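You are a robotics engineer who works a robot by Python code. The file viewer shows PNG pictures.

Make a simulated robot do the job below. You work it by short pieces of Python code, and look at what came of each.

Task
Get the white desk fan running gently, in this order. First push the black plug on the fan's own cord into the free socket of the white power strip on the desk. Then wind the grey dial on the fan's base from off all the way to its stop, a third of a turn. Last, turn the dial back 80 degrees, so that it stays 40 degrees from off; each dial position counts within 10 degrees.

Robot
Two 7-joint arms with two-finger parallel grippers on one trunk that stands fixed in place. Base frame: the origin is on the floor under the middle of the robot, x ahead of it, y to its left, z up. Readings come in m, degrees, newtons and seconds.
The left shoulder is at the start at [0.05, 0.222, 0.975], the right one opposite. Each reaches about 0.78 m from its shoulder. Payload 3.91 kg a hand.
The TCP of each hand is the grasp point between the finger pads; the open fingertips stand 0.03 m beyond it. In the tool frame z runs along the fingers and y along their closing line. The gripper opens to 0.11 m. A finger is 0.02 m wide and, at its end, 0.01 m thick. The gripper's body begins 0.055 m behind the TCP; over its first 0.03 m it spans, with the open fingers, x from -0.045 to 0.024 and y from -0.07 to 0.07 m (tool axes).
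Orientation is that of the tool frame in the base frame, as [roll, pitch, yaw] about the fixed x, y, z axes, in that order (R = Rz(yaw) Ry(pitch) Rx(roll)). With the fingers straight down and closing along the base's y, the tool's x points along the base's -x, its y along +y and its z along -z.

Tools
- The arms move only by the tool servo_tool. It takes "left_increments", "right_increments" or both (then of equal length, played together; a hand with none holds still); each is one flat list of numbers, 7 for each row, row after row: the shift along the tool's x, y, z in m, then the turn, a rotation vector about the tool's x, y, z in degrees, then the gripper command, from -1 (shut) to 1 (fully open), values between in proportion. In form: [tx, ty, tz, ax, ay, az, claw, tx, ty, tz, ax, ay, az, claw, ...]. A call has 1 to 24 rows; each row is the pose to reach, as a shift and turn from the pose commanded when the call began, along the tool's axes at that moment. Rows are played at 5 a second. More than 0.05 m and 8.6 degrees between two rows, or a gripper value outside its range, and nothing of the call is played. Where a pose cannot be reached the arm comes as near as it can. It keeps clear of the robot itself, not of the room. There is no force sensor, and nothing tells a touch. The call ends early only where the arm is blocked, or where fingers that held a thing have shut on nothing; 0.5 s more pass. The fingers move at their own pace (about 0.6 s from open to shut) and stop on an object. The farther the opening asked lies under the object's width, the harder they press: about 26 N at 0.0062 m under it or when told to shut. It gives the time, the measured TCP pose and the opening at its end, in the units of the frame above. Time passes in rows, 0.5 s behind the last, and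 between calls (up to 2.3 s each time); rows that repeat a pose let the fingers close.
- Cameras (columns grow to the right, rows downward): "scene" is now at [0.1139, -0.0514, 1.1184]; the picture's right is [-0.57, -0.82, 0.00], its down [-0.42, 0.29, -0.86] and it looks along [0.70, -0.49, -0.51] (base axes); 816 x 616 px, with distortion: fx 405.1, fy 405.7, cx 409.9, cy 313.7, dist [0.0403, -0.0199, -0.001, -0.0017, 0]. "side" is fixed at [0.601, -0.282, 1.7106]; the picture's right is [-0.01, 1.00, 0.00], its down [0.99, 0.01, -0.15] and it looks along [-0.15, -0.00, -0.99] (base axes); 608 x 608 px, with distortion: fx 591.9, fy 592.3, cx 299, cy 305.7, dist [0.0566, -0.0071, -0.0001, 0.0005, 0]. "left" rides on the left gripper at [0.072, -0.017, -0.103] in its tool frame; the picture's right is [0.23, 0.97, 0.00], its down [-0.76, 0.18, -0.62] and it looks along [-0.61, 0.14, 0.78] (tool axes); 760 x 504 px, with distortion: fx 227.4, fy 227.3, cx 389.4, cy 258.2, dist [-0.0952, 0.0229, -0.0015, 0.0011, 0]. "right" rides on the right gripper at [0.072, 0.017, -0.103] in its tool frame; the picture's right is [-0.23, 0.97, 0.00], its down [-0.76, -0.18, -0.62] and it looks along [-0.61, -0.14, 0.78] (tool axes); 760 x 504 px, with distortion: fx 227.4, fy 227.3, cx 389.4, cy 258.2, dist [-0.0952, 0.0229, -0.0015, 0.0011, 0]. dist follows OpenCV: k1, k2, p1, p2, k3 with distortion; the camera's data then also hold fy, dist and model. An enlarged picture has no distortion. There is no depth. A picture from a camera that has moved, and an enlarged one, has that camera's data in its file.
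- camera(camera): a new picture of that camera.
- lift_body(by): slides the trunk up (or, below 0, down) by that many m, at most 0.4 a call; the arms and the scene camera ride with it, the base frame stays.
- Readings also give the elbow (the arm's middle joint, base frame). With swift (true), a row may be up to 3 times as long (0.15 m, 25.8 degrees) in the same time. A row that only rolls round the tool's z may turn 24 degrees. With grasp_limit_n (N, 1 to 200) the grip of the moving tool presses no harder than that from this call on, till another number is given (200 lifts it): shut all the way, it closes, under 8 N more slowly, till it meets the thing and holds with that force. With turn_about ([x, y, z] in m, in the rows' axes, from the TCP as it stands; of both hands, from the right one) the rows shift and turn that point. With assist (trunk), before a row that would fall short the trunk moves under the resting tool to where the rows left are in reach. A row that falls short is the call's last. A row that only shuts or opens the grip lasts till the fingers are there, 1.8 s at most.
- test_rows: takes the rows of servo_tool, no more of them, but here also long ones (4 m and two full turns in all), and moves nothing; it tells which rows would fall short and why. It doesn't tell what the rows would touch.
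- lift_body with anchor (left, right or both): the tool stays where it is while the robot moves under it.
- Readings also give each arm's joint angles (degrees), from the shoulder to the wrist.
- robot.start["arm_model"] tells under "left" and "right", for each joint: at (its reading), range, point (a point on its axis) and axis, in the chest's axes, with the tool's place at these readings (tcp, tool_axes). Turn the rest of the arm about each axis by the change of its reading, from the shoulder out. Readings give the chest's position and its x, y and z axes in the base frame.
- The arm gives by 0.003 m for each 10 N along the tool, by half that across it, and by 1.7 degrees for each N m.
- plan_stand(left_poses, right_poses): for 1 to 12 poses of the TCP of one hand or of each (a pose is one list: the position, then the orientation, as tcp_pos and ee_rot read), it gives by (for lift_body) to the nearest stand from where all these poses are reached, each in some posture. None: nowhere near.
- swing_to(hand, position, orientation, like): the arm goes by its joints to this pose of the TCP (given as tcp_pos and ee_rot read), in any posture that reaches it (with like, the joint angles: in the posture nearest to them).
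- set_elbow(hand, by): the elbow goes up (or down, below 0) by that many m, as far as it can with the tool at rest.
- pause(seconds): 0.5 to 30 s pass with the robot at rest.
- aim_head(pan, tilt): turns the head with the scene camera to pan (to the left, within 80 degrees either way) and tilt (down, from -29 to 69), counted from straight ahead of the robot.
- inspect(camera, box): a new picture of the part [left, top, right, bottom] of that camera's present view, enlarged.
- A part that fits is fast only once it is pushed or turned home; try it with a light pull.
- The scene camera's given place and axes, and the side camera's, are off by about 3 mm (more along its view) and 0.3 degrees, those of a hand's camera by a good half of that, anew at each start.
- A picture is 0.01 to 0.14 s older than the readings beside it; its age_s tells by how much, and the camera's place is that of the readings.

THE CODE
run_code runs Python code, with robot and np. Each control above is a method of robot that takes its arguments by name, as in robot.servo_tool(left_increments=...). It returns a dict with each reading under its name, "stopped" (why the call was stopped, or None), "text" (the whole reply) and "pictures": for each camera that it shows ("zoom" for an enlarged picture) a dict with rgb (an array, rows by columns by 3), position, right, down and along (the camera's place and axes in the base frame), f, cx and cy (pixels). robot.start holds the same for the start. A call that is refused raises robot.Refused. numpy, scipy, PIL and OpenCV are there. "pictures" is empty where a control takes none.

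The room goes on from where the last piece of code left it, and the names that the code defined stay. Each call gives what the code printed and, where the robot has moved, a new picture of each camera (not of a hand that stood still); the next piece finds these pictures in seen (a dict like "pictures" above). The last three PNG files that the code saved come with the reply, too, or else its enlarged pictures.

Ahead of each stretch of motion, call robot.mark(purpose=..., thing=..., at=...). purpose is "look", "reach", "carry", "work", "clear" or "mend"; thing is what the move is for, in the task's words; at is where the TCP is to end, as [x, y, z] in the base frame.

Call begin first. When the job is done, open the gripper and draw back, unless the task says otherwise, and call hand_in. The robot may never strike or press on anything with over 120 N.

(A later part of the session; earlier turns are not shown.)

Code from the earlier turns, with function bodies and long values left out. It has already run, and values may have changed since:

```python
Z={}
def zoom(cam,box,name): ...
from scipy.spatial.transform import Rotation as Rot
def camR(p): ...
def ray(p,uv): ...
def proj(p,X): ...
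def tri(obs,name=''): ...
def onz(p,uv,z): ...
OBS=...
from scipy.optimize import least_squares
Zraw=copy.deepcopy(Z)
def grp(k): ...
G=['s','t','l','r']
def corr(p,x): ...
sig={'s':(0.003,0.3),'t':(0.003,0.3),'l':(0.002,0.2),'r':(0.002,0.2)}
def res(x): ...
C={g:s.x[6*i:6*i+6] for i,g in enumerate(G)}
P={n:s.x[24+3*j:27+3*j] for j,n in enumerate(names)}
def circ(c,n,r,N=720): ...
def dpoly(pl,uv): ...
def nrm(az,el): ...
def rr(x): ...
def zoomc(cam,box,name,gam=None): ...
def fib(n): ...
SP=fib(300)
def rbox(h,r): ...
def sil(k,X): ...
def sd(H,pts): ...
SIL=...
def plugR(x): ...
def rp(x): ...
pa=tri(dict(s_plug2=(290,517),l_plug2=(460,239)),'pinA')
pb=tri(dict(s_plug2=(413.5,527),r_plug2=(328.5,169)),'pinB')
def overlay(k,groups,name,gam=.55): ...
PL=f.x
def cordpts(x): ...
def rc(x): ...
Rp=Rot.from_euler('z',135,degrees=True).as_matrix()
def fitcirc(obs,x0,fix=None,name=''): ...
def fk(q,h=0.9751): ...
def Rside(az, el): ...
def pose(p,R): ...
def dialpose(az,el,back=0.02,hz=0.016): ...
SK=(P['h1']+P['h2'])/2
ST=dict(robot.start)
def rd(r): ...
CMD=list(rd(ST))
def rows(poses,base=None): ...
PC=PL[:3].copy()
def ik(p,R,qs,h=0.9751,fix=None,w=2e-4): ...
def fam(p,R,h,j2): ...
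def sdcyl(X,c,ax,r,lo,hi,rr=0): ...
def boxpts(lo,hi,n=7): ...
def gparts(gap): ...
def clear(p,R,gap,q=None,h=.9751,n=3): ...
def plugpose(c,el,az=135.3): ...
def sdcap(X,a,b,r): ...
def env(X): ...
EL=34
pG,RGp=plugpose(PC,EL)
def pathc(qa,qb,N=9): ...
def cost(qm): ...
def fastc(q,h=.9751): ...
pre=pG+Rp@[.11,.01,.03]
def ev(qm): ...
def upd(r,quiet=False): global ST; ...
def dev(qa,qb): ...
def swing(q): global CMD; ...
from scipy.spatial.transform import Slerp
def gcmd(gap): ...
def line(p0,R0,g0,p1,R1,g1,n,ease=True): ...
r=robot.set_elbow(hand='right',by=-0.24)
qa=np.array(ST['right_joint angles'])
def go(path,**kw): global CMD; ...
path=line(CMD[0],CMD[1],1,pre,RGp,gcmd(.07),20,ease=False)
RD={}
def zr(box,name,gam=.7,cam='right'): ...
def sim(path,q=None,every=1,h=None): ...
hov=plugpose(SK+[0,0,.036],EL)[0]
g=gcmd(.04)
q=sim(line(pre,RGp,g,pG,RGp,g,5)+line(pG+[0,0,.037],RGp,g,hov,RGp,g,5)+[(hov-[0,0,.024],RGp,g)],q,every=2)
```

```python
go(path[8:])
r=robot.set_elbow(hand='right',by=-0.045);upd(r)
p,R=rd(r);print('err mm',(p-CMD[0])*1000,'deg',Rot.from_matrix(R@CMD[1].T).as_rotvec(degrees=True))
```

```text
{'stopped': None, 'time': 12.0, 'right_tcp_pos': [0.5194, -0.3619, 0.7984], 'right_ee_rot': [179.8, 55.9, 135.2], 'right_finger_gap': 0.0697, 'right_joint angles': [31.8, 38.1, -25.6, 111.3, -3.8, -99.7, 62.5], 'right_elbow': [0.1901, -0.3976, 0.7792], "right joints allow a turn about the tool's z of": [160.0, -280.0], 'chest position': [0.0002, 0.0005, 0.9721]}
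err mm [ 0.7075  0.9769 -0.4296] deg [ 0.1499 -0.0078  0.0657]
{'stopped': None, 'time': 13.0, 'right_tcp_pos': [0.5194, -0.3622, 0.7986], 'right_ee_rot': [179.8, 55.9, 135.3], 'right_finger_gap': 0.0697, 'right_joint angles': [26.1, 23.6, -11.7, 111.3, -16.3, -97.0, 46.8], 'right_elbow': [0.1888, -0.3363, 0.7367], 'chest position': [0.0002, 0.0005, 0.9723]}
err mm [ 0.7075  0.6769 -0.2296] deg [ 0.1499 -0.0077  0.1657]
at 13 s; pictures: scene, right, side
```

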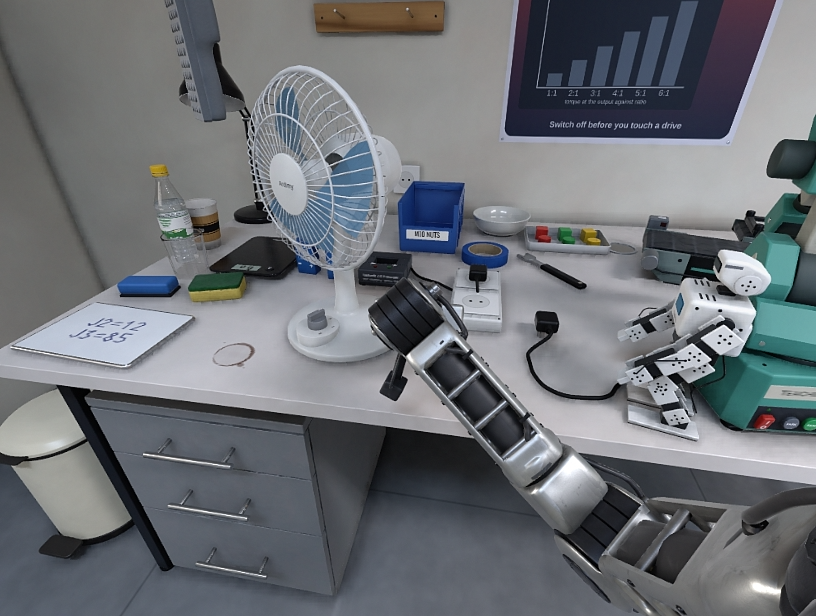

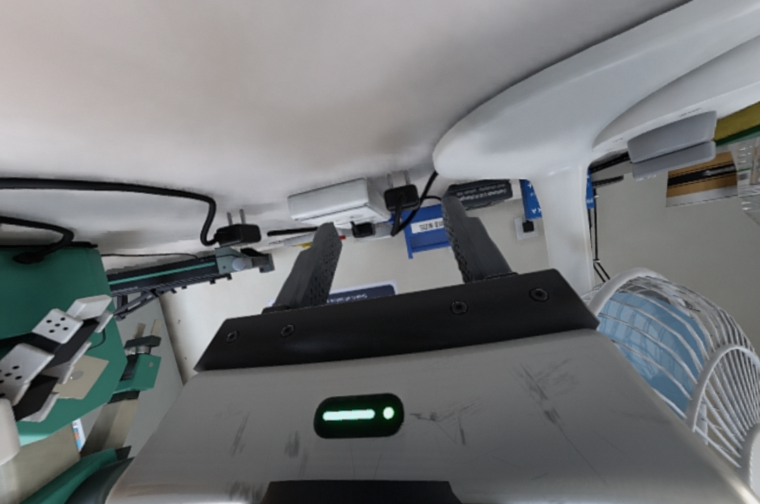

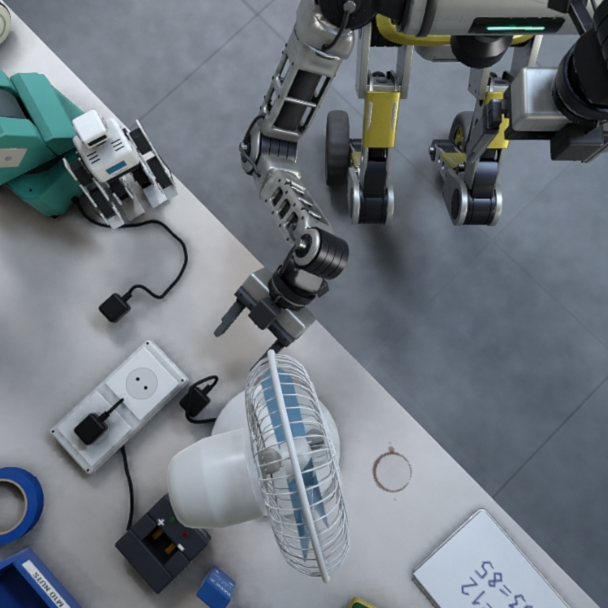

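```python
zr([600,60,760,210],'r_dial3')
zr([300,150,470,263],'r_pre')
zr([372,160,462,220],'r_pre2')
zr([170,260,330,420],'t_pre',cam='side')
def fingers(p,R,gap):
    F=boxpts([-.01,gap/2,0],[.01,gap/2+.01,.03],2);return [p+F@R.T,p+(F*[1,-1,1])@R.T]
def plugparts(c,R):
    o=[c+rbox(PL[6:9],PL[9])@R.T]
    for s in(-1,1): o.append(c+np.r_[SP*.0024+[0,s*.0095,-.012],SP*.0024+[0,s*.0095,-.0288]]@R.T)
    return o
p,R=rd(ST)
gr=[(X,(0,255,0)) for X in fingers(p,R,ST['right_finger_gap'])]+[(X,(255,0,0)) for X in plugparts(PC,Rp)]
overlay('r_pre',gr,'o1.png');overlay('r_pre2',gr,'o2.png');overlay('t_pre',gr,'o3.png');
```

```text
r_dial3 (505, 760, 3) {'position': array([ 0.4402, -0.2609,  0.7969]), 'right': array([0.7741, 0.6036, 0.1905]), 'down': array([-0.1906, -0.0647,  0.9796]), 'along': array([ 0.6036, -0.7947,  0.065 ]), 'f': 685.8, 'cx': -561.6, 'cy': 657.4, 'age_s': 0.045}
r_pre (505, 760, 3) {'position': array([ 0.4402, -0.2609,  0.7969]), 'right': array([0.7741, 0.6036, 0.1905]), 'down': array([-0.1906, -0.0647,  0.9796]), 'along': array([ 0.6036, -0.7947,  0.065 ]), 'f': 982.3, 'cx': 401.0, 'cy': 483.4, 'age_s': 0.045}
r_pre2 (505, 760, 3) {'position': array([ 0.4402, -0.2609,  0.7969]), 'right': array([0.7741, 0.6036, 0.1905]), 'down': array([-0.1906, -0.0647,  0.9796]), 'along': array([ 0.6036, -0.7947,  0.065 ]), 'f': 1842.5, 'cx': 150.3, 'cy': 815.1, 'age_s': 0.045}
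t_pre (608, 608, 3) {'position': array([ 0.601 , -0.282 ,  1.7106]), 'right': array([-0.01,  1.  ,  0.  ]), 'down': array([ 0.989 ,  0.0098, -0.1476]), 'along': array([-0.1476, -0.0015, -0.9891]), 'f': 2254.0, 'cx': 489.9, 'cy': 173.8, 'age_s': 0.096}
at 13 s; pictures: o1.png, o2.png, o3.png
```

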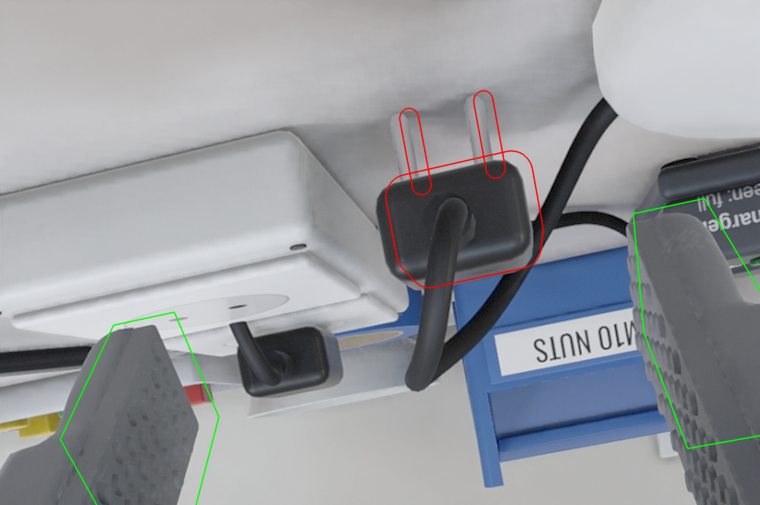

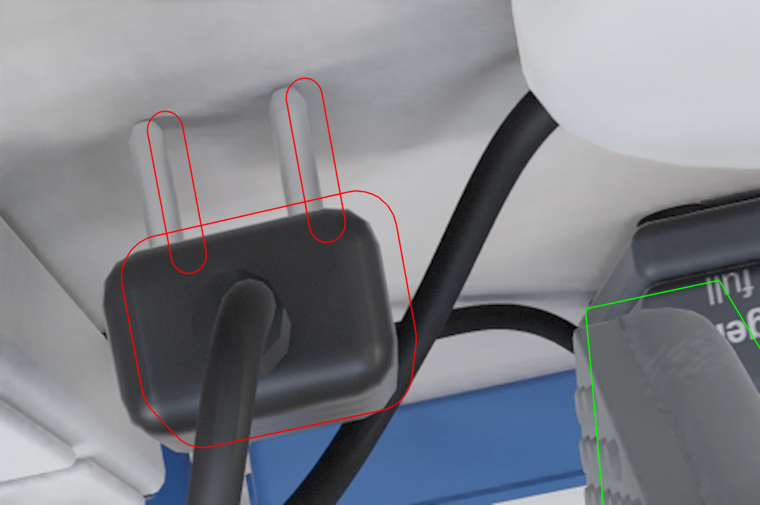

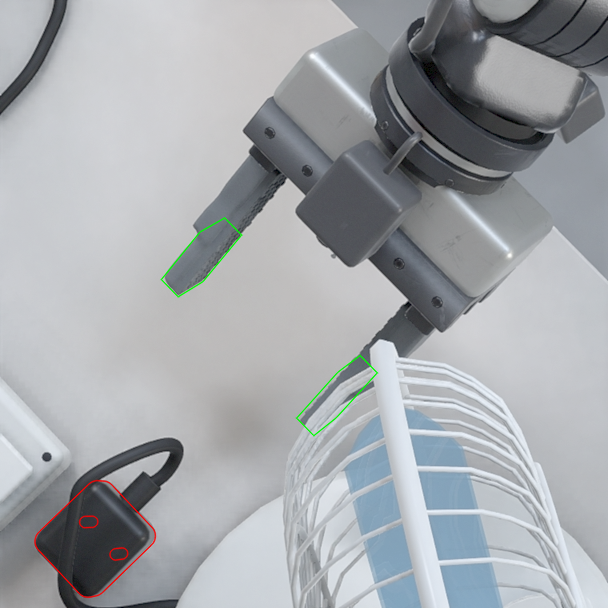

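```python
zr([205,270,345,363],'r_cal1',.45)
zr([430,250,570,343],'r_cal2',.45)
zr([260,170,510,336],'r_cal3',.5)
```

```text
r_cal1 (505, 760, 3) {'position': array([ 0.4402, -0.2609,  0.7969]), 'right': array([0.7741, 0.6036, 0.1905]), 'down': array([-0.1906, -0.0647,  0.9796]), 'along': array([ 0.6036, -0.7947,  0.065 ]), 'f': 1112.3, 'cx': 978.3, 'cy': -55.6, 'age_s': 0.045}
r_cal2 (505, 760, 3) {'position': array([ 0.4402, -0.2609,  0.7969]), 'right': array([0.7741, 0.6036, 0.1905]), 'down': array([-0.1906, -0.0647,  0.9796]), 'along': array([ 0.6036, -0.7947,  0.065 ]), 'f': 1134.9, 'cx': -203.4, 'cy': 46.0, 'age_s': 0.045}
r_cal3 (505, 760, 3) {'position': array([ 0.4402, -0.2609,  0.7969]), 'right': array([0.7741, 0.6036, 0.1905]), 'down': array([-0.1906, -0.0647,  0.9796]), 'along': array([ 0.6036, -0.7947,  0.065 ]), 'f': 660.9, 'cx': 394.7, 'cy': 267.4, 'age_s': 0.045}
at 13 s; pictures: r_cal1.png, r_cal2.png, r_cal3.png
```

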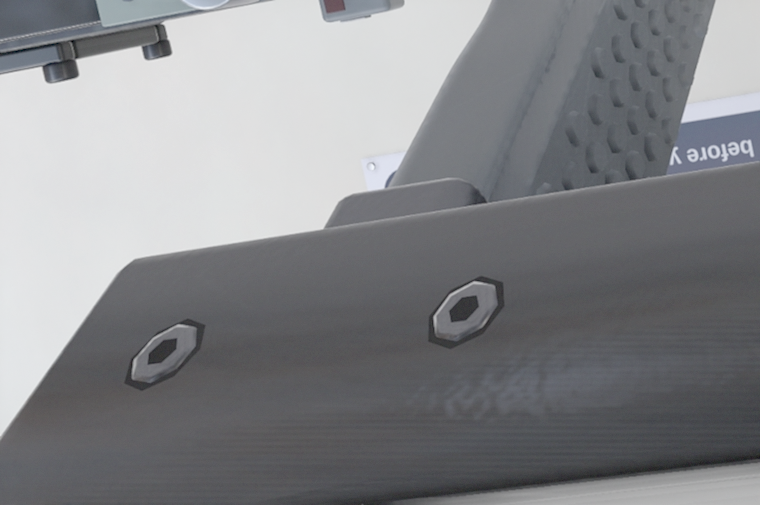

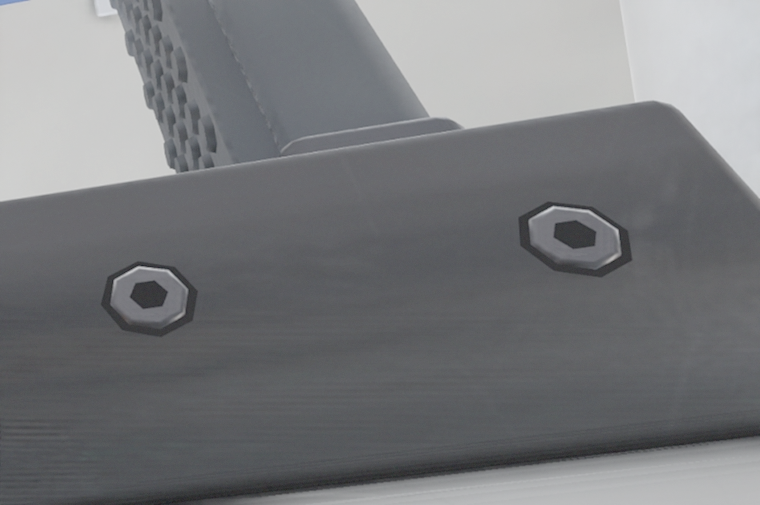

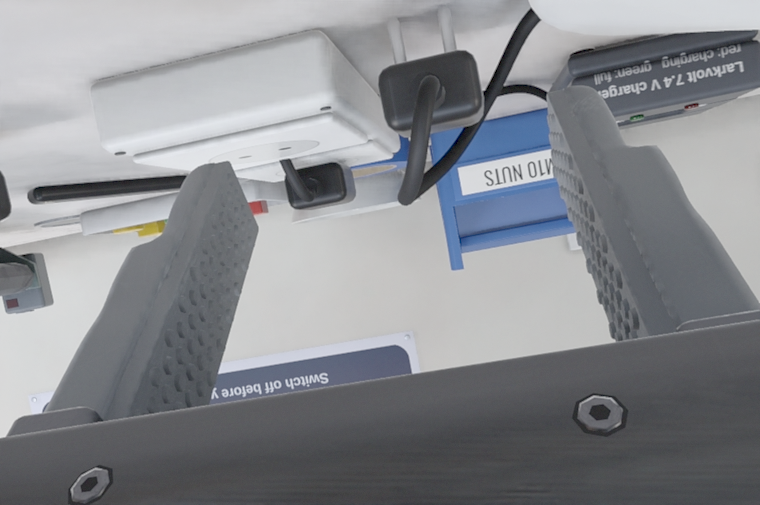

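View /workdir/runs/start0/r_dial3.png

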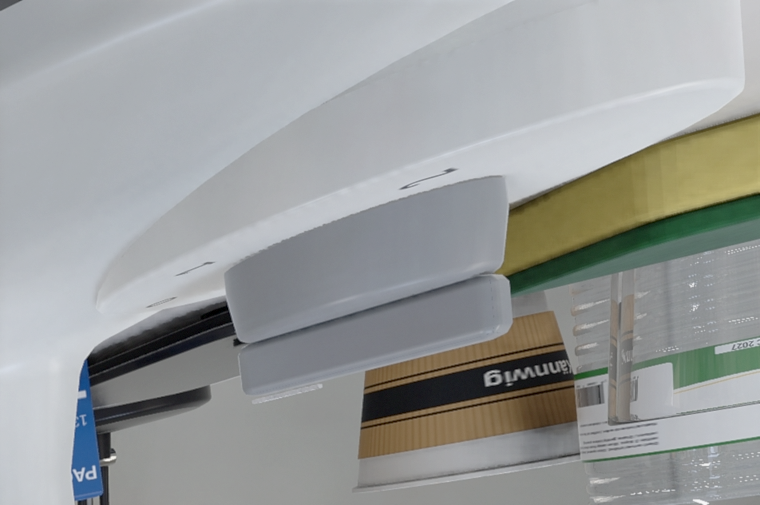

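```python
OBS['sc1'].update(r_pre=(298,247),r_cal3=(325.5,108.5));OBS['sc2'].update(r_cal3=(120,153.5))
OBS['h1'].update(r_pre=(237,307));OBS['h2'].update(r_pre=(178,319))
OBS['n0'].update(r_dial2=(421,224),r_dial3=(161,302));OBS['n1'].update(r_dial2=(459,254),r_dial3=(195,268));OBS['n2'].update(r_dial2=(493,349),r_dial3=(428,179))
OBS['pa']=dict(s_plug2=(290,517),l_plug2=(460,239),r_pre2=(288,104));OBS['pb']=dict(s_plug2=(413.5,527),r_plug2=(328.5,169),r_pre2=(148,138))
P['pa']=pa;P['pb']=pb
for k in('cordroot','mark_in'): OBS.pop(k,None)
SIGP={'pa':2,'pb':2,'n0':1.5,'n1':1.5,'n2':1.5}
# gripper-fixed screws: (picture, uv, side, index)
GOBS=[('r_cal1',(162,351),1,-2),('r_cal1',(464,308),1,-1),('r_cal2',(148.5,294.5),1,1),('r_cal2',(575,234.5),1,2),
('t_pre',(270,132.5),-1,-2),('t_pre',(307.5,171),-1,-1),('t_pre',(399,264),-1,1),('t_pre',(437,302),-1,2),
('t_rgrip',(140,279),-1,-2),('t_rgrip',(213,280),-1,-1),('t_rgrip',(390.5,282),-1,1),('t_rgrip',(463,283),-1,2)]
def tpose(k): return RD[k][0] if k in RD else rd(robot.start)
def pkey(k): return tuple(np.round(tpose(k)[0],4))
def BA(verbose=True):
    global P,C,PE,SCR
    names=list(OBS);keys=sorted({pkey(k) for n in OBS for k in OBS[n] if k[0]=='r'}|{pkey(g[0]) for g in GOBS})
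    nP=len(keys);o1=24+6*nP;o2=o1+4
    def true_pose(k,x):
        p,R=tpose(k);i=keys.index(pkey(k));e=x[24+6*i:30+6*i];dR=Rot.from_rotvec(e[3:]).as_matrix();return p+e[:3],dR@R,dR
    def cam(k,x):
        i=G.index(grp(k));q=corr(Zraw[k],x[6*i:6*i+6])
        if k[0]=='r' and pkey(k) in keys:
            p,R,dR=true_pose(k,x);q['position']=p+dR@(q['position']-tpose(k)[0])
            for a in('right','down','along'): q[a]=dR@q[a]
        return q
    def res(x):
        r=[]
        for i,g in enumerate(G): r+=list(x[6*i:6*i+3]/(sig[g][0]*np.array([.7,.7,1.2])))+list(x[6*i+3:6*i+6]/np.radians(sig[g][1]*.7))
        for i in range(nP): r+=list(x[24+6*i:27+6*i]/.0003)+list(x[27+6*i:30+6*i]/np.radians(.07))
        cs={}
        def cc(k):
            if k not in cs: cs[k]=cam(k,x)
            return cs[k]
        for j,n in enumerate(names):
            for k,uv in OBS[n].items(): r+=list((proj(cc(k),x[o2+3*j:o2+3*j+3])[0]-uv)/SIGP.get(n,.6))
        xs,zs,y1,y2=x[o1:o2]
        for k,uv,sd_,i in GOBS:
            p,R,_=true_pose(k,x);X=p+R@[sd_*xs,np.sign(i)*(y1,y2)[abs(i)-1],zs];r+=list((proj(cc(k),X)[0]-uv)/(2 if k[0]=='r' else .7))
        return np.array(r)
    x0=np.r_[np.concatenate([C[g] for g in G]),np.zeros(6*nP),.024,-.062,.0235,.0425,np.concatenate([P[n] for n in names])]
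    s=least_squares(res,x0,x_scale=1e-3,max_nfev=12);sdv=np.sqrt(np.diag(np.linalg.inv(s.jac.T@s.jac)))
    C={g:s.x[6*i:6*i+6] for i,g in enumerate(G)};P.update({n:s.x[o2+3*j:o2+3*j+3] for j,n in enumerate(names)})
    PE={k:s.x[24+6*i:30+6*i] for i,k in enumerate(keys)};SCR=s.x[o1:o2]
    for k in Zraw: Z[k]=cam(k,s.x)
    for g in G: print(g,C[g][:3]*1000,np.degrees(C[g][3:]))
    for k in PE: print(np.array(k),PE[k][:3]*1000,np.degrees(PE[k][3:]))
    print('screws',SCR*1000,'rms',s.fun[o1:].std(),'max',np.abs(s.fun[o1:]).max())
    for j,n in enumerate(names): print(n,P[n],sdv[o2+3*j:o2+3*j+3]*1000)
BA()
SIL['r_pre2']=[(130,252),(200,235),(280,218),(330,208),(358,214),(378,240),(390,300),(397,360),(390,405),(370,416),(300,431),(185,451),(150,442),(125,410),(112,350),(104,295),(112,268)]
f=least_squares(rp,PL,x_scale=[1e-3]*3+[.03]*3+[1e-3]*4);PL=f.x
print(f.x[:3],np.degrees(f.x[3:6]),f.x[6:]*1000,f.fun.std())
for n in('pa','pb'): print((P[n]-PL[:3])@plugR(PL)*1000)
d=P['sc1']-P['sc2'];print('strip az',np.degrees(np.arctan2(d[1],d[0]))+90)
print('shift in plug frame',(PL[:3]-PC)@Rp*1000)
```

```text
s [ 0.0604 -2.2707  1.2004] [0.2107 0.1146 0.1939]
t [-1.9366 -0.3589 -1.0825] [ 0.0584  0.2866 -0.2106]
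l [ 1.2207 -0.3796 -0.2824] [0.0767 0.0607 0.0408]
r [ 1.2462 -0.9345 -1.022 ] [ 0.0526 -0.1536 -0.112 ]
[ 0.2835 -0.3611  1.1125] [-0.0605 -0.0176 -0.0882] [-0.059   0.0329 -0.0285]
[ 0.4763 -0.2962  0.8843] [-0.0116 -0.0135 -0.0812] [-0.003   0.0181 -0.0027]
[ 0.5194 -0.3622  0.7986] [0.0817 0.0385 0.1329] [-0.012  -0.0145  0.0345]
screws [ 24.2463 -66.7019  25.1243  45.7873] rms 0.3321568891262799 max 1.1201729278172123
h1 [ 0.5921 -0.5235  0.7533] [0.5063 0.5075 0.5644]
h2 [ 0.5787 -0.537   0.7532] [0.5009 0.5195 0.5768]
sc1 [ 0.5799 -0.4666  0.7491] [0.4853 0.4569 0.5288]
sc2 [ 0.5211 -0.5253  0.7491] [0.4686 0.5084 0.6013]
sc3 [ 0.7191 -0.6059  0.7499] [1.7013 1.7014 1.3844]
sc4 [ 0.662  -0.6663  0.7484] [0.9263 1.0197 0.9714]
n0 [ 0.6766 -0.2791  0.7583] [1.0074 0.3801 0.5461]
n1 [ 0.6509 -0.2721  0.758 ] [0.9483 0.3656 0.5331]
n2 [ 0.6438 -0.2464  0.7582] [0.9264 0.3941 0.5268]
pa [ 0.62   -0.437   0.7228] [0.8768 0.7766 0.7006]
pb [ 0.6067 -0.4507  0.7228] [0.7305 0.6572 0.6541]
[ 0.6136 -0.4443  0.7519] [ -0.1218  -3.341  135.786 ] [19.28   17.7584 12.2866  5.5177] 1.4614669237995448
[ -1.234   -9.6308 -29.1493]
[ -1.2216   9.5151 -29.055 ]
strip az 134.9490580830216
shift in plug frame [1.9201 0.5511 1.1519]
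at 13 s; pictures: none, as the robot has not moved
```

```python
PC=np.array([0.6135,-0.4441,0.7519])
pG,RGp=plugpose(PC,EL,135.6)
p,R=rd(ST);CMD=[(p+CMD[0])/2,Slerp([0,1],Rot.from_matrix([R,CMD[1]]))(.5).as_matrix()]
path=line(CMD[0],CMD[1],0,pG,RGp,0,10)
gaps=[.067,.064,.060,.056,.052,.049,.046,.044,.044,.044]
path=[(a+[0,0,.005*np.sin(np.pi*(i+1)/10)],b,gcmd(g)) for i,((a,b,_),g) in enumerate(zip(path,gaps))]
sim(path,every=3)
robot.mark(purpose='reach',thing="black plug on the fan's cord",at=[float(v) for v in pG])
go(path)
zr([290,130,480,256],'r_g1',.5)
zr([150,330,260,440],'t_g1',.6,cam='side')
p,R=rd(ST)
gr=[(X,(0,255,0)) for X in fingers(p,R,ST['right_finger_gap'])]+[(X,(255,0,0)) for X in plugparts(PC,Rp)]
overlay('r_g1',gr,'o1.png');
```

```text
2 [ 29.  24. -11. 105. -15. -93.  46.] 0.0 [ 0.1981 -0.3413  0.7424] [(31, 'fing', 'base'), (46, 'cam', 'desk'), (51, 'fing', 'desk')]
5 [ 32.  25. -10.  96. -13. -86.  46.] 0.0 [ 0.2101 -0.3449  0.7526] [(19, 'fing', 'base'), (36, 'cam', 'desk'), (40, 'body', 'cage')]
8 [ 35.  25. -10.  87. -12. -79.  46.] 0.0 [ 0.2216 -0.3463  0.7623] [(12, 'fing', 'base'), (24, 'cam', 'desk'), (29, 'fing', 'desk')]
9 [ 36.  25. -10.  84. -12. -78.  46.] 0.0 [ 0.2241 -0.3463  0.7643] [(12, 'fing', 'base'), (20, 'cam', 'desk'), (25, 'fing', 'desk')]
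{'stopped': None, 'time': 15.6, 'right_tcp_pos': [0.6011, -0.432, 0.7702], 'right_ee_rot': [-179.9, 56.1, 135.5], 'right_finger_gap': 0.0431, 'right_joint angles': [35.5, 24.9, -9.5, 84.6, -12.7, -77.7, 45.9], 'right_elbow': [0.2239, -0.3423, 0.7641], "right joints allow a turn about the tool's z of": [170.0, -260.0], 'chest position': [0.0002, 0.0005, 0.9723]}
err mm [-0.5535  0.4991  0.2338] deg [-0.1099 -0.0323 -0.183 ]
r_g1 (505, 760, 3) {'position': array([ 0.5235, -0.3309,  0.7682]), 'right': array([0.7741, 0.6052, 0.1858]), 'down': array([-0.1875, -0.0612,  0.9803]), 'along': array([ 0.6046, -0.7938,  0.0661]), 'f': 868.9, 'cx': 399.0, 'cy': 512.7, 'age_s': 0.036}
t_g1 (608, 608, 3) {'position': array([ 0.601 , -0.282 ,  1.7106]), 'right': array([-0.01,  1.  ,  0.  ]), 'down': array([ 0.989 ,  0.0098, -0.1476]), 'along': array([-0.1476, -0.0015, -0.9891]), 'f': 3284.4, 'cx': 823.9, 'cy': -134.3, 'age_s': 0.087}
at 16 s; pictures: scene, right, side, r_g1.png, t_g1.png, o1.png
```

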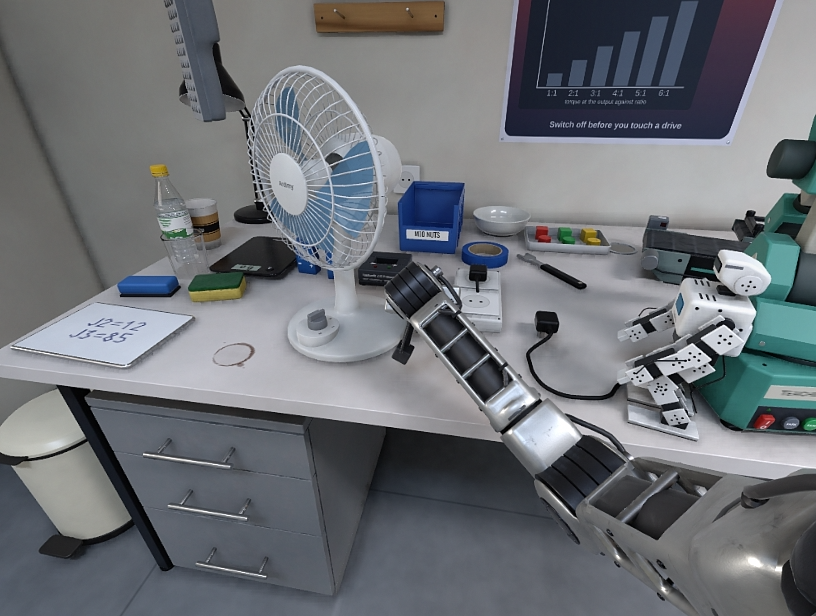

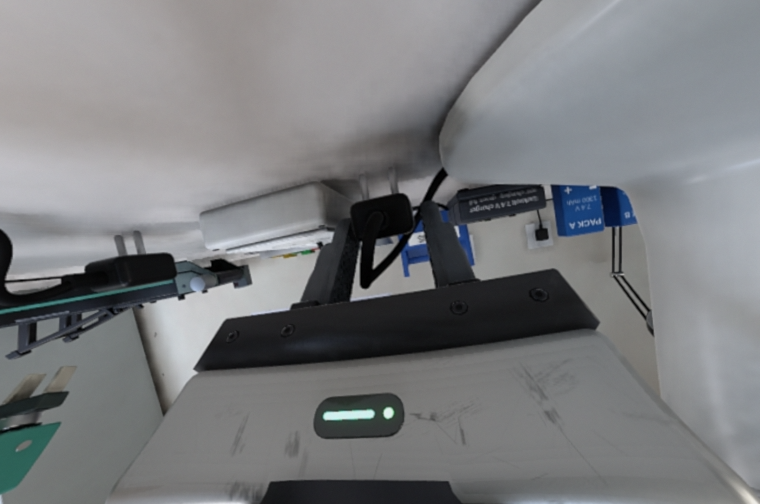

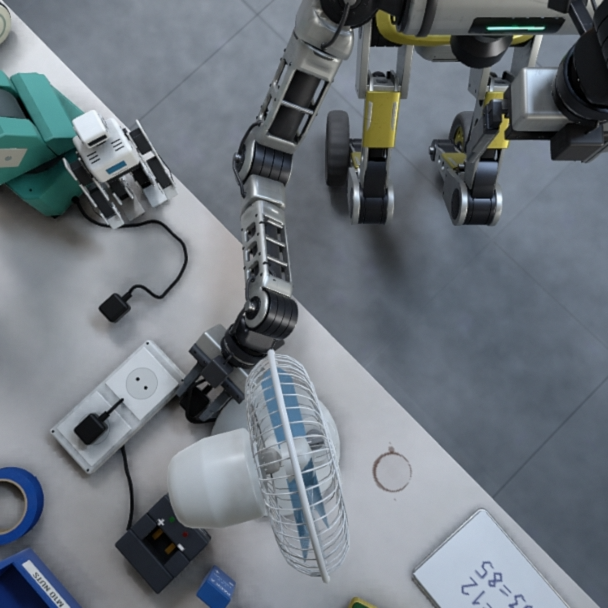

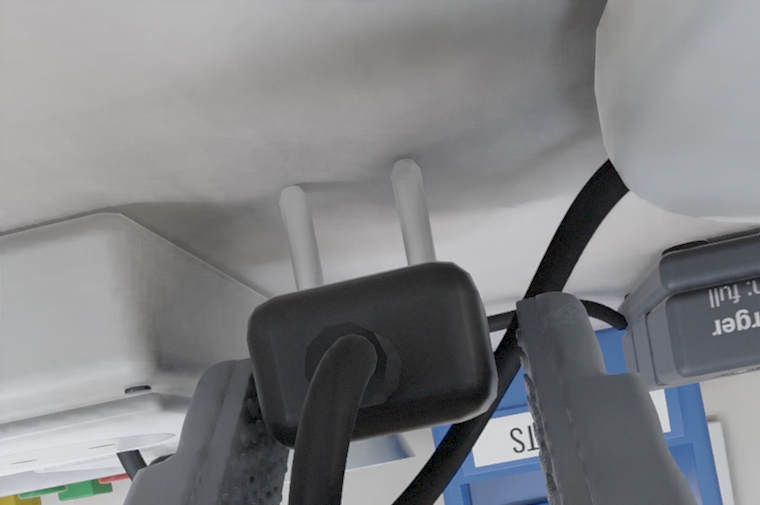

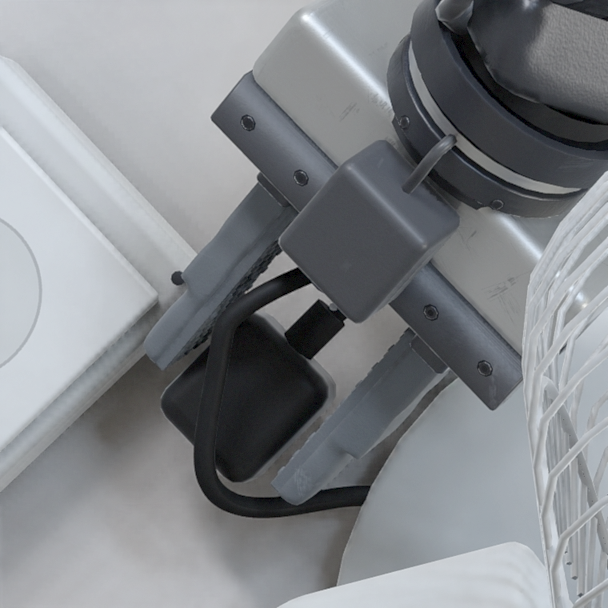

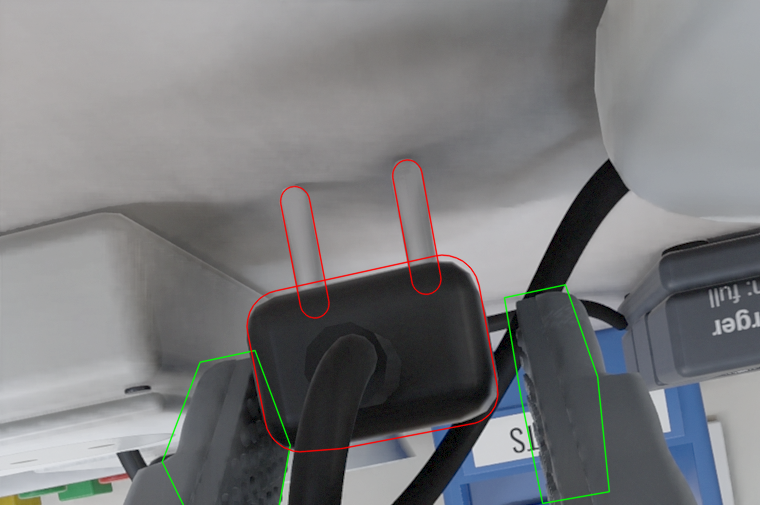

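```python
go([(pG,RGp,g) for g in (gcmd(.038),gcmd(.032),-1)])
zr([290,130,480,256],'r_g2',.5)
zr([150,330,260,440],'t_g2',.6,cam='side')
p,R=rd(ST)
gr=[(X,(255,0,0)) for X in plugparts(PC,Rp)]
overlay('r_g2',gr,'o1.png');
```

```text
{'stopped': None, 'time': 17.1, 'right_tcp_pos': [0.601, -0.4323, 0.7701], 'right_ee_rot': [-179.9, 56.1, 135.4], 'right_finger_gap': 0.0357, 'right_joint angles': [35.5, 24.9, -9.5, 84.7, -12.7, -77.7, 45.9], 'right_elbow': [0.2226, -0.3423, 0.7626], "right joints allow a turn about the tool's z of": [170.0, -260.0], 'chest position': [0.0002, 0.0005, 0.9723]}
err mm [-0.6535  0.1991  0.1338] deg [-0.1099 -0.0322 -0.283 ]
r_g2 (505, 760, 3) {'position': array([ 0.5234, -0.3311,  0.7681]), 'right': array([0.7743, 0.6047, 0.1865]), 'down': array([-0.1879, -0.0617,  0.9802]), 'along': array([ 0.6042, -0.7941,  0.0659]), 'f': 868.9, 'cx': 399.0, 'cy': 512.7, 'age_s': 0.031}
t_g2 (608, 608, 3) {'position': array([ 0.601 , -0.282 ,  1.7106]), 'right': array([-0.01,  1.  ,  0.  ]), 'down': array([ 0.989 ,  0.0098, -0.1476]), 'along': array([-0.1476, -0.0015, -0.9891]), 'f': 3284.4, 'cx': 823.9, 'cy': -134.3, 'age_s': 0.116}
at 17 s; pictures: scene, right, side, r_g2.png, t_g2.png, o1.png
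```

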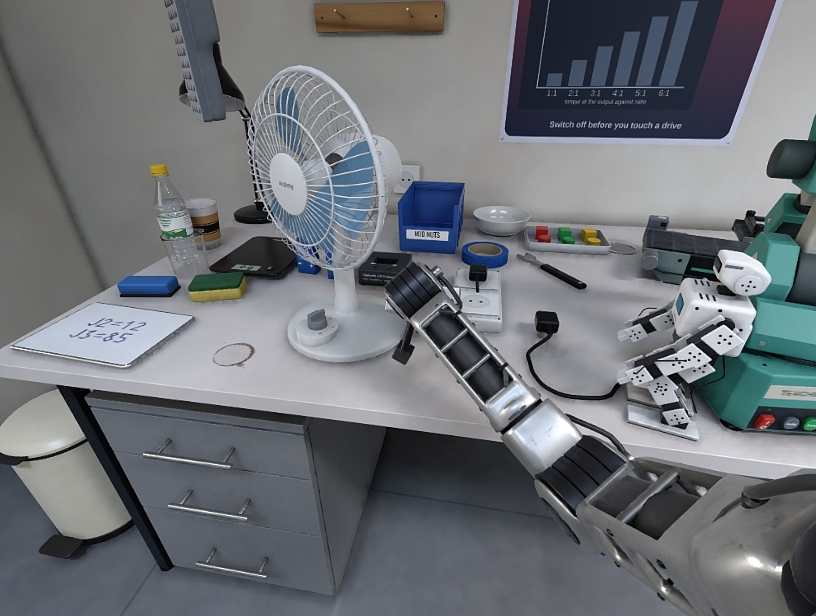

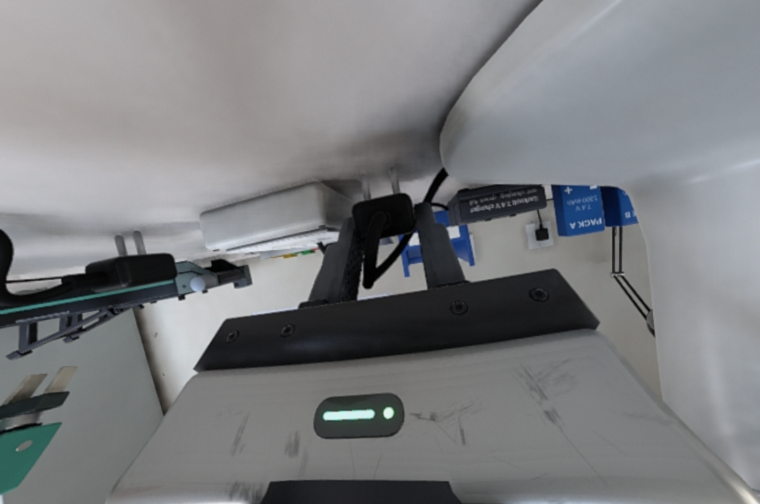

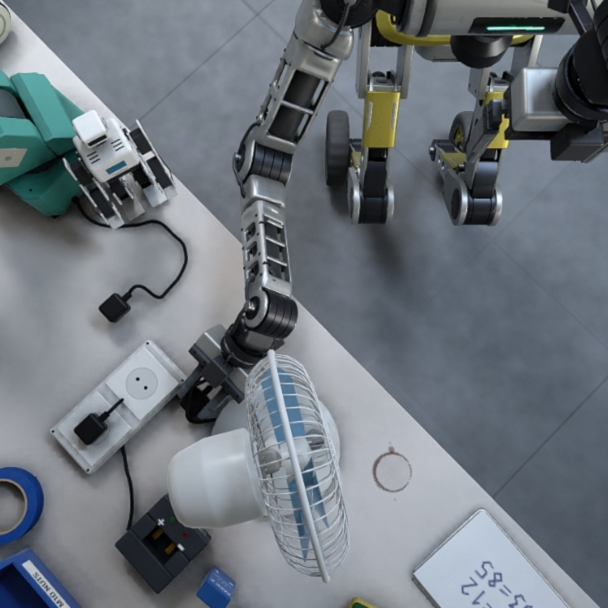

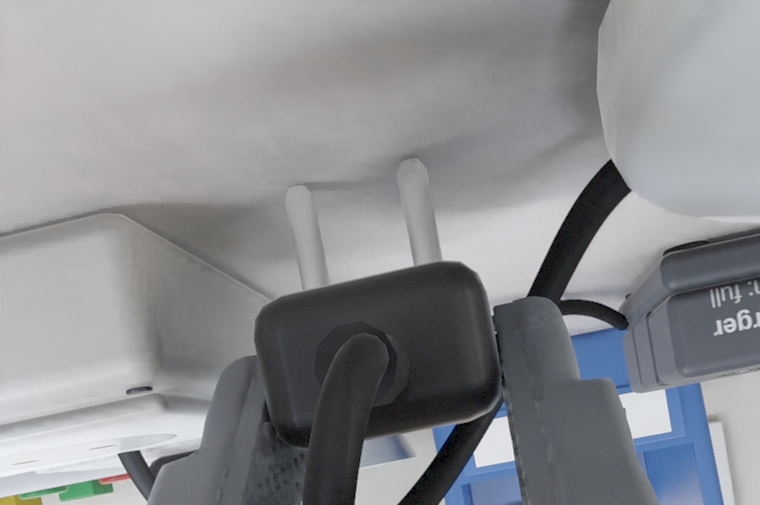

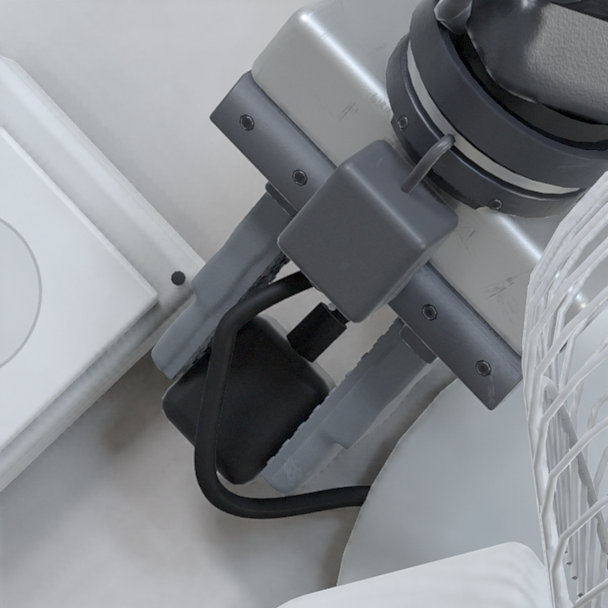

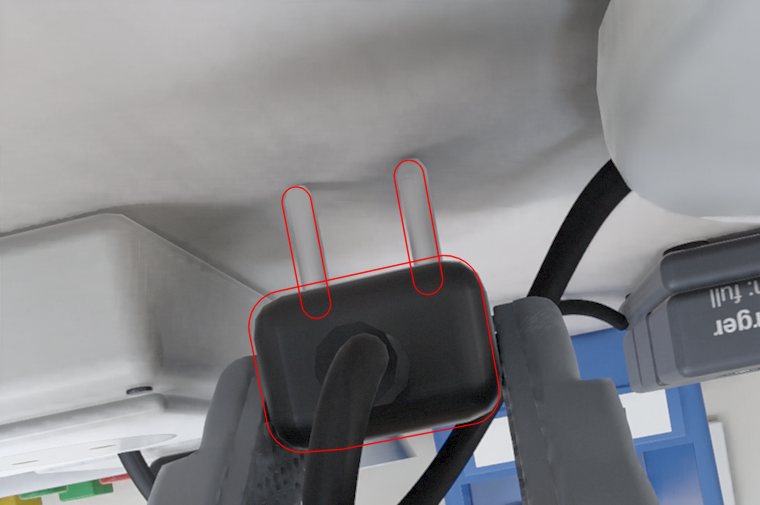

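```python
SK=(P['h1']+P['h2'])/2
pIn,RIn=plugpose(SK+[0,0,.012],EL,135.1)
robot.mark(purpose='carry',thing="black plug on the fan's cord",at=[float(v) for v in pIn+[0,0,.023]])
D=[[0,0,3],[0,1,10],[0,4,19],[-1,8,28],[-3,13,35],[-6,20,39],[-10,28,40],[-15,37,40],[-19,43,40]]
path=[(pG+Rp@d/1000,RGp,-1) for d in D]
sim(path+[(pIn+[0,0,.023],RIn,-1),(pIn,RIn,-1)],every=2)
go(path)
zr([290,130,480,256],'r_c1',.5)
zr([115,330,245,460],'t_c1',.6,cam='side')
```

```text
1 [ 36.  25.  -9.  85. -12. -79.  45.] 0.0 [ 0.2268 -0.3461  0.7665] [(23, 'fing', 'base'), (30, 'cam', 'desk'), (31, 'body', 'cage')]
3 [ 37.  26.  -8.  87. -11. -81.  43.] 0.0 [ 0.2288 -0.3511  0.7714] [(23, 'body', 'cage'), (30, 'body', 'cageS'), (36, 'fore', 'cage')]
5 [ 38.  28.  -7.  88.  -9. -82.  41.] 0.0 [ 0.2275 -0.3585  0.7751] [(27, 'body', 'cage'), (28, 'body', 'cageS'), (39, 'wrist', 'cage')]
7 [ 37.  30.  -5.  88.  -7. -81.  40.] 0.0 [ 0.2212 -0.3678  0.7763] [(39, 'body', 'cageS'), (39, 'fore', 'toy'), (42, 'body', 'cage')]
9 [ 35.  34.  -1.  86.  -3. -76.  37.] 0.0 [ 0.2062 -0.3888  0.7804] [(12, 'fore', 'toy'), (48, 'upper', 'toy'), (57, 'cam', 'desk')]
10 [ 32.  33.  -1.  85.  -3. -73.  39.] 0.0 [ 0.1991 -0.386   0.7726] [(11, 'fore', 'toy'), (34, 'cam', 'desk'), (39, 'fing', 'desk')]
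{'stopped': None, 'time': 19.4, 'right_tcp_pos': [0.5842, -0.4744, 0.8067], 'right_ee_rot': [179.8, 55.2, 136.0], 'right_finger_gap': 0.0357, 'right_joint angles': [36.0, 29.9, -4.2, 88.2, -5.8, -80.3, 39.0], 'right_elbow': [0.2174, -0.368, 0.7745], "right joints allow a turn about the tool's z of": [200.0, -250.0], 'chest position': [0.0007, 0.0004, 0.9723]}
err mm [-0.4829  1.9397 -3.2662] deg [0.6387 0.4948 0.565 ]
r_c1 (505, 760, 3) {'position': array([ 0.5058, -0.3738,  0.806 ]), 'right': array([0.7692, 0.6112, 0.1868]), 'down': array([-0.1796, -0.0737,  0.981 ]), 'along': array([ 0.6133, -0.7881,  0.053 ]), 'f': 868.9, 'cx': 399.0, 'cy': 512.7, 'age_s': 0.033}
t_c1 (608, 608, 3) {'position': array([ 0.601 , -0.282 ,  1.7106]), 'right': array([-0.01,  1.  ,  0.  ]), 'down': array([ 0.989 ,  0.0098, -0.1476]), 'along': array([-0.1476, -0.0015, -0.9891]), 'f': 2781.2, 'cx': 860.4, 'cy': -113.8, 'age_s': 0.083}
at 20 s; pictures: scene, right, side, r_c1.png, t_c1.png
```

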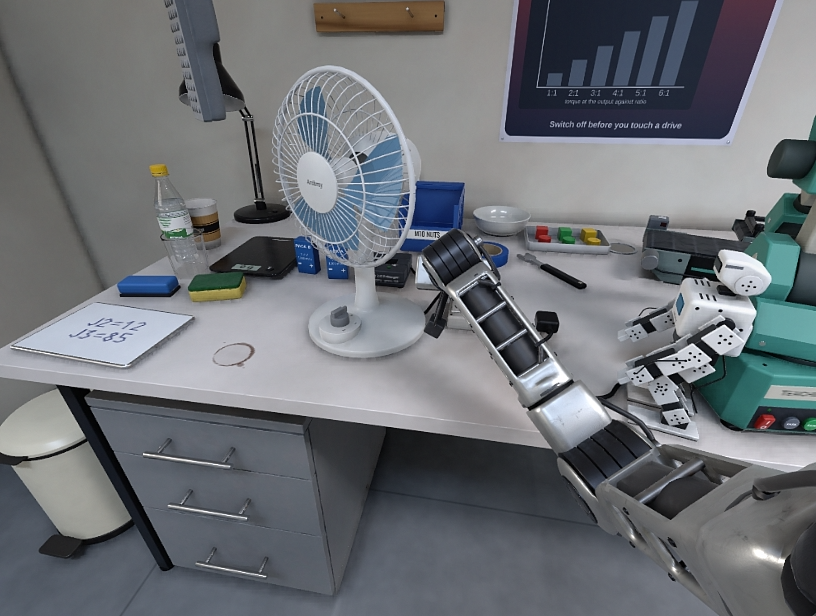

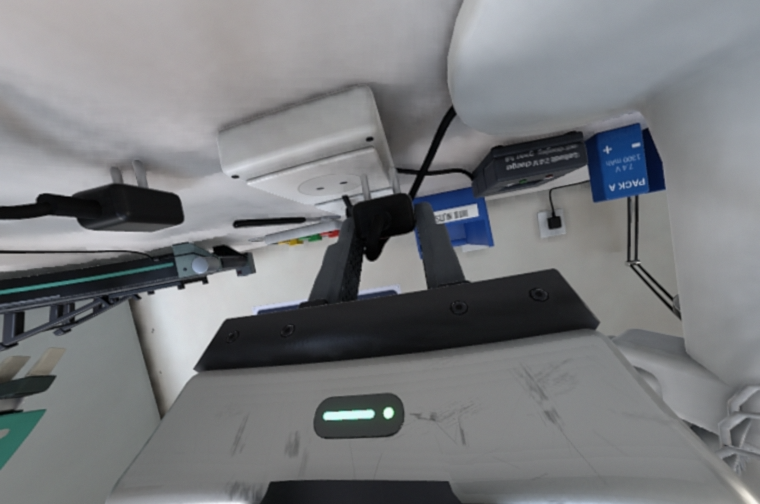

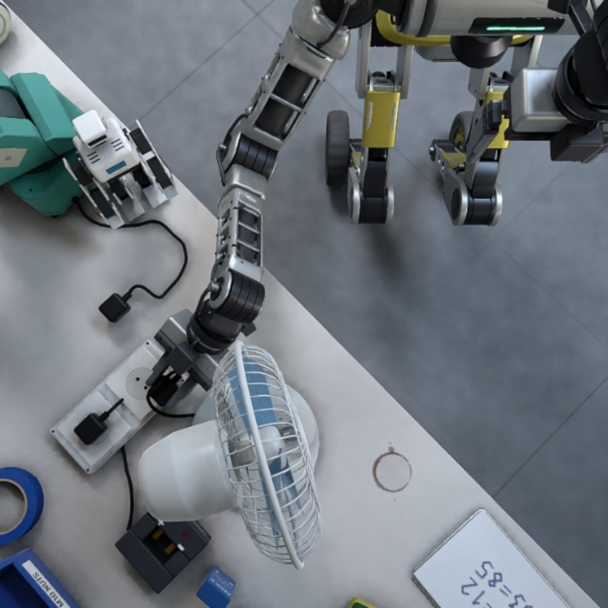

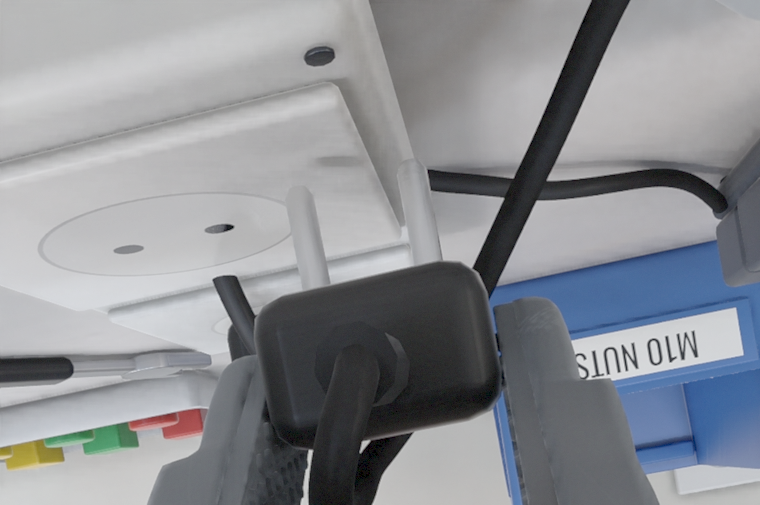

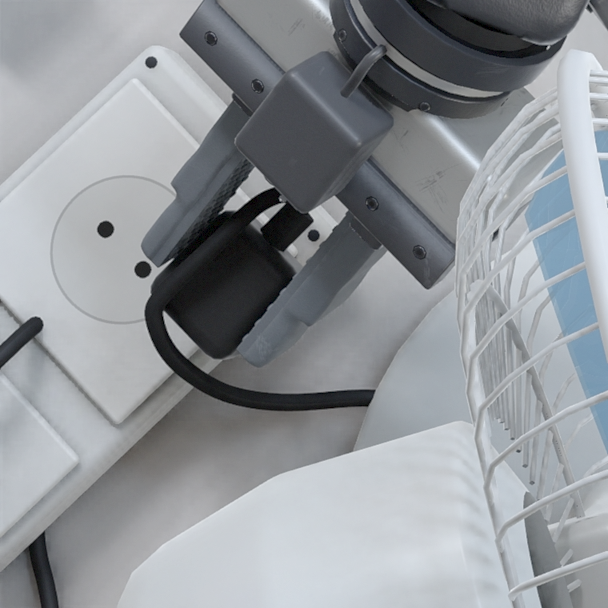

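```python
zr([130,355,210,435],'t_c2',.4,cam='side')
zr([335,170,455,280],'r_c2',.4)
zr([290,260,460,387],'s_c2',.7,cam='scene')
```

```text
t_c2 (608, 608, 3) {'position': array([ 0.601 , -0.282 ,  1.7106]), 'right': array([-0.01,  1.  ,  0.  ]), 'down': array([ 0.989 ,  0.0098, -0.1476]), 'along': array([-0.1476, -0.0015, -0.9891]), 'f': 4514.8, 'cx': 1283.8, 'cy': -374.2, 'age_s': 0.083}
r_c2 (505, 760, 3) {'position': array([ 0.5049, -0.3729,  0.8063]), 'right': array([0.7696, 0.6099, 0.1887]), 'down': array([-0.1836, -0.0715,  0.9804]), 'along': array([ 0.6114, -0.7892,  0.0569]), 'f': 1024.1, 'cx': 354.2, 'cy': 405.2, 'age_s': 0.032}
s_c2 (612, 816, 3) {'position': array([ 0.1143, -0.0515,  1.1169]), 'right': array([-0.5709, -0.821 ,  0.0002]), 'down': array([-0.4226,  0.2937, -0.8574]), 'along': array([ 0.7039, -0.4896, -0.5146]), 'f': 1951.0, 'cx': 574.4, 'cy': 258.7, 'age_s': 0.044}
at 20 s; pictures: t_c2.png, r_c2.png, s_c2.png
```

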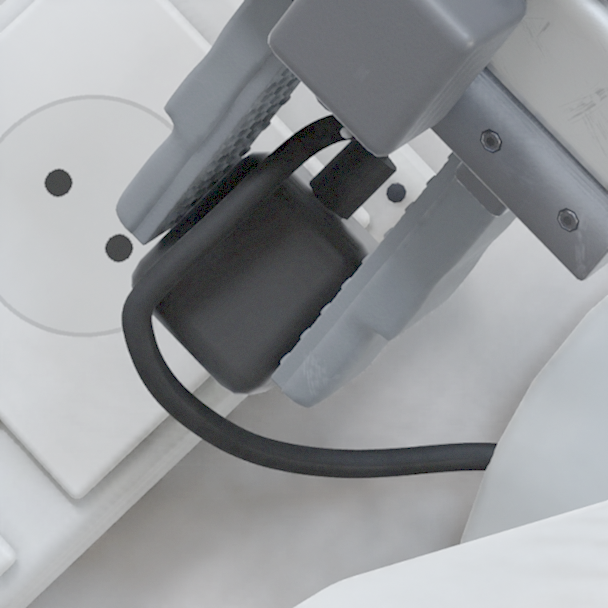

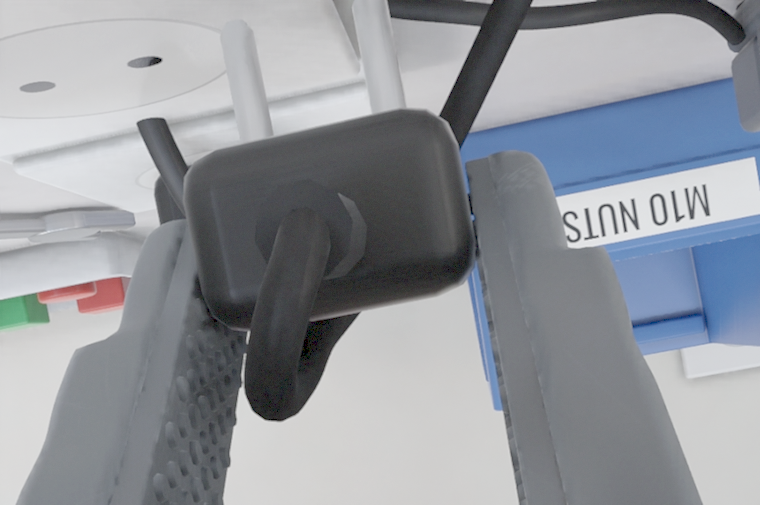

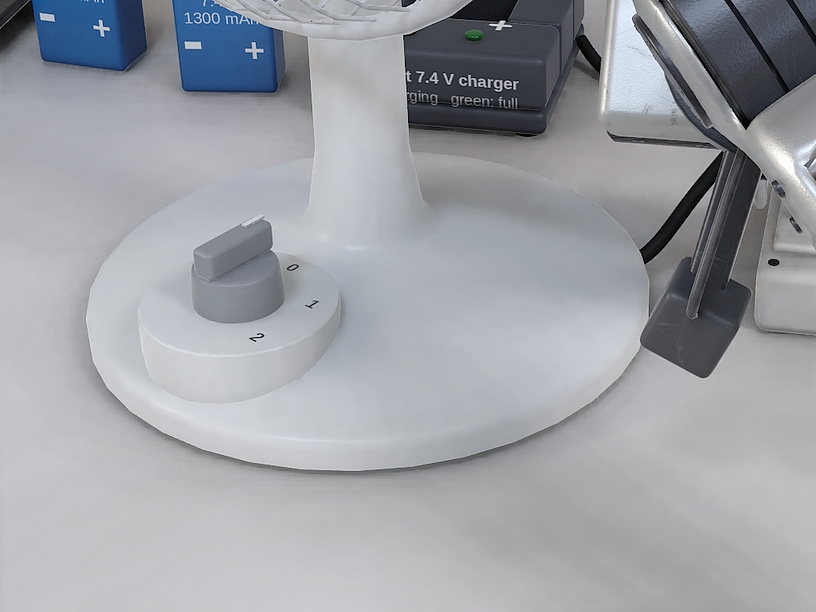

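```python
zr([100,110,320,256],'l_c2',.6,cam='left')
zr([380,40,600,220],'r_c3',.6)
zr([110,330,360,580],'t_fan2',.8,cam='side')
```

```text
l_c2 (505, 760, 3) {'position': array([ 0.2683, -0.0555,  1.229 ]), 'right': array([-0.2272,  0.9738, -0.0009]), 'down': array([0.7615, 0.1782, 0.6231]), 'along': array([ 0.607 ,  0.1409, -0.7821]), 'f': 684.1, 'cx': 970.8, 'cy': 499.8, 'age_s': 0.045}
r_c3 (505, 760, 3) {'position': array([ 0.5049, -0.3729,  0.8063]), 'right': array([0.7696, 0.6099, 0.1887]), 'down': array([-0.1836, -0.0715,  0.9804]), 'along': array([ 0.6114, -0.7892,  0.0569]), 'f': 568.9, 'cx': 103.2, 'cy': 600.3, 'age_s': 0.032}
t_fan2 (608, 608, 3) {'position': array([ 0.601 , -0.282 ,  1.7106]), 'right': array([-0.01,  1.  ,  0.  ]), 'down': array([ 0.989 ,  0.0098, -0.1476]), 'along': array([-0.1476, -0.0015, -0.9891]), 'f': 1445.8, 'cx': 459.1, 'cy': -56.4, 'age_s': 0.083}
at 20 s; pictures: l_c2.png, r_c3.png, t_fan2.png
```

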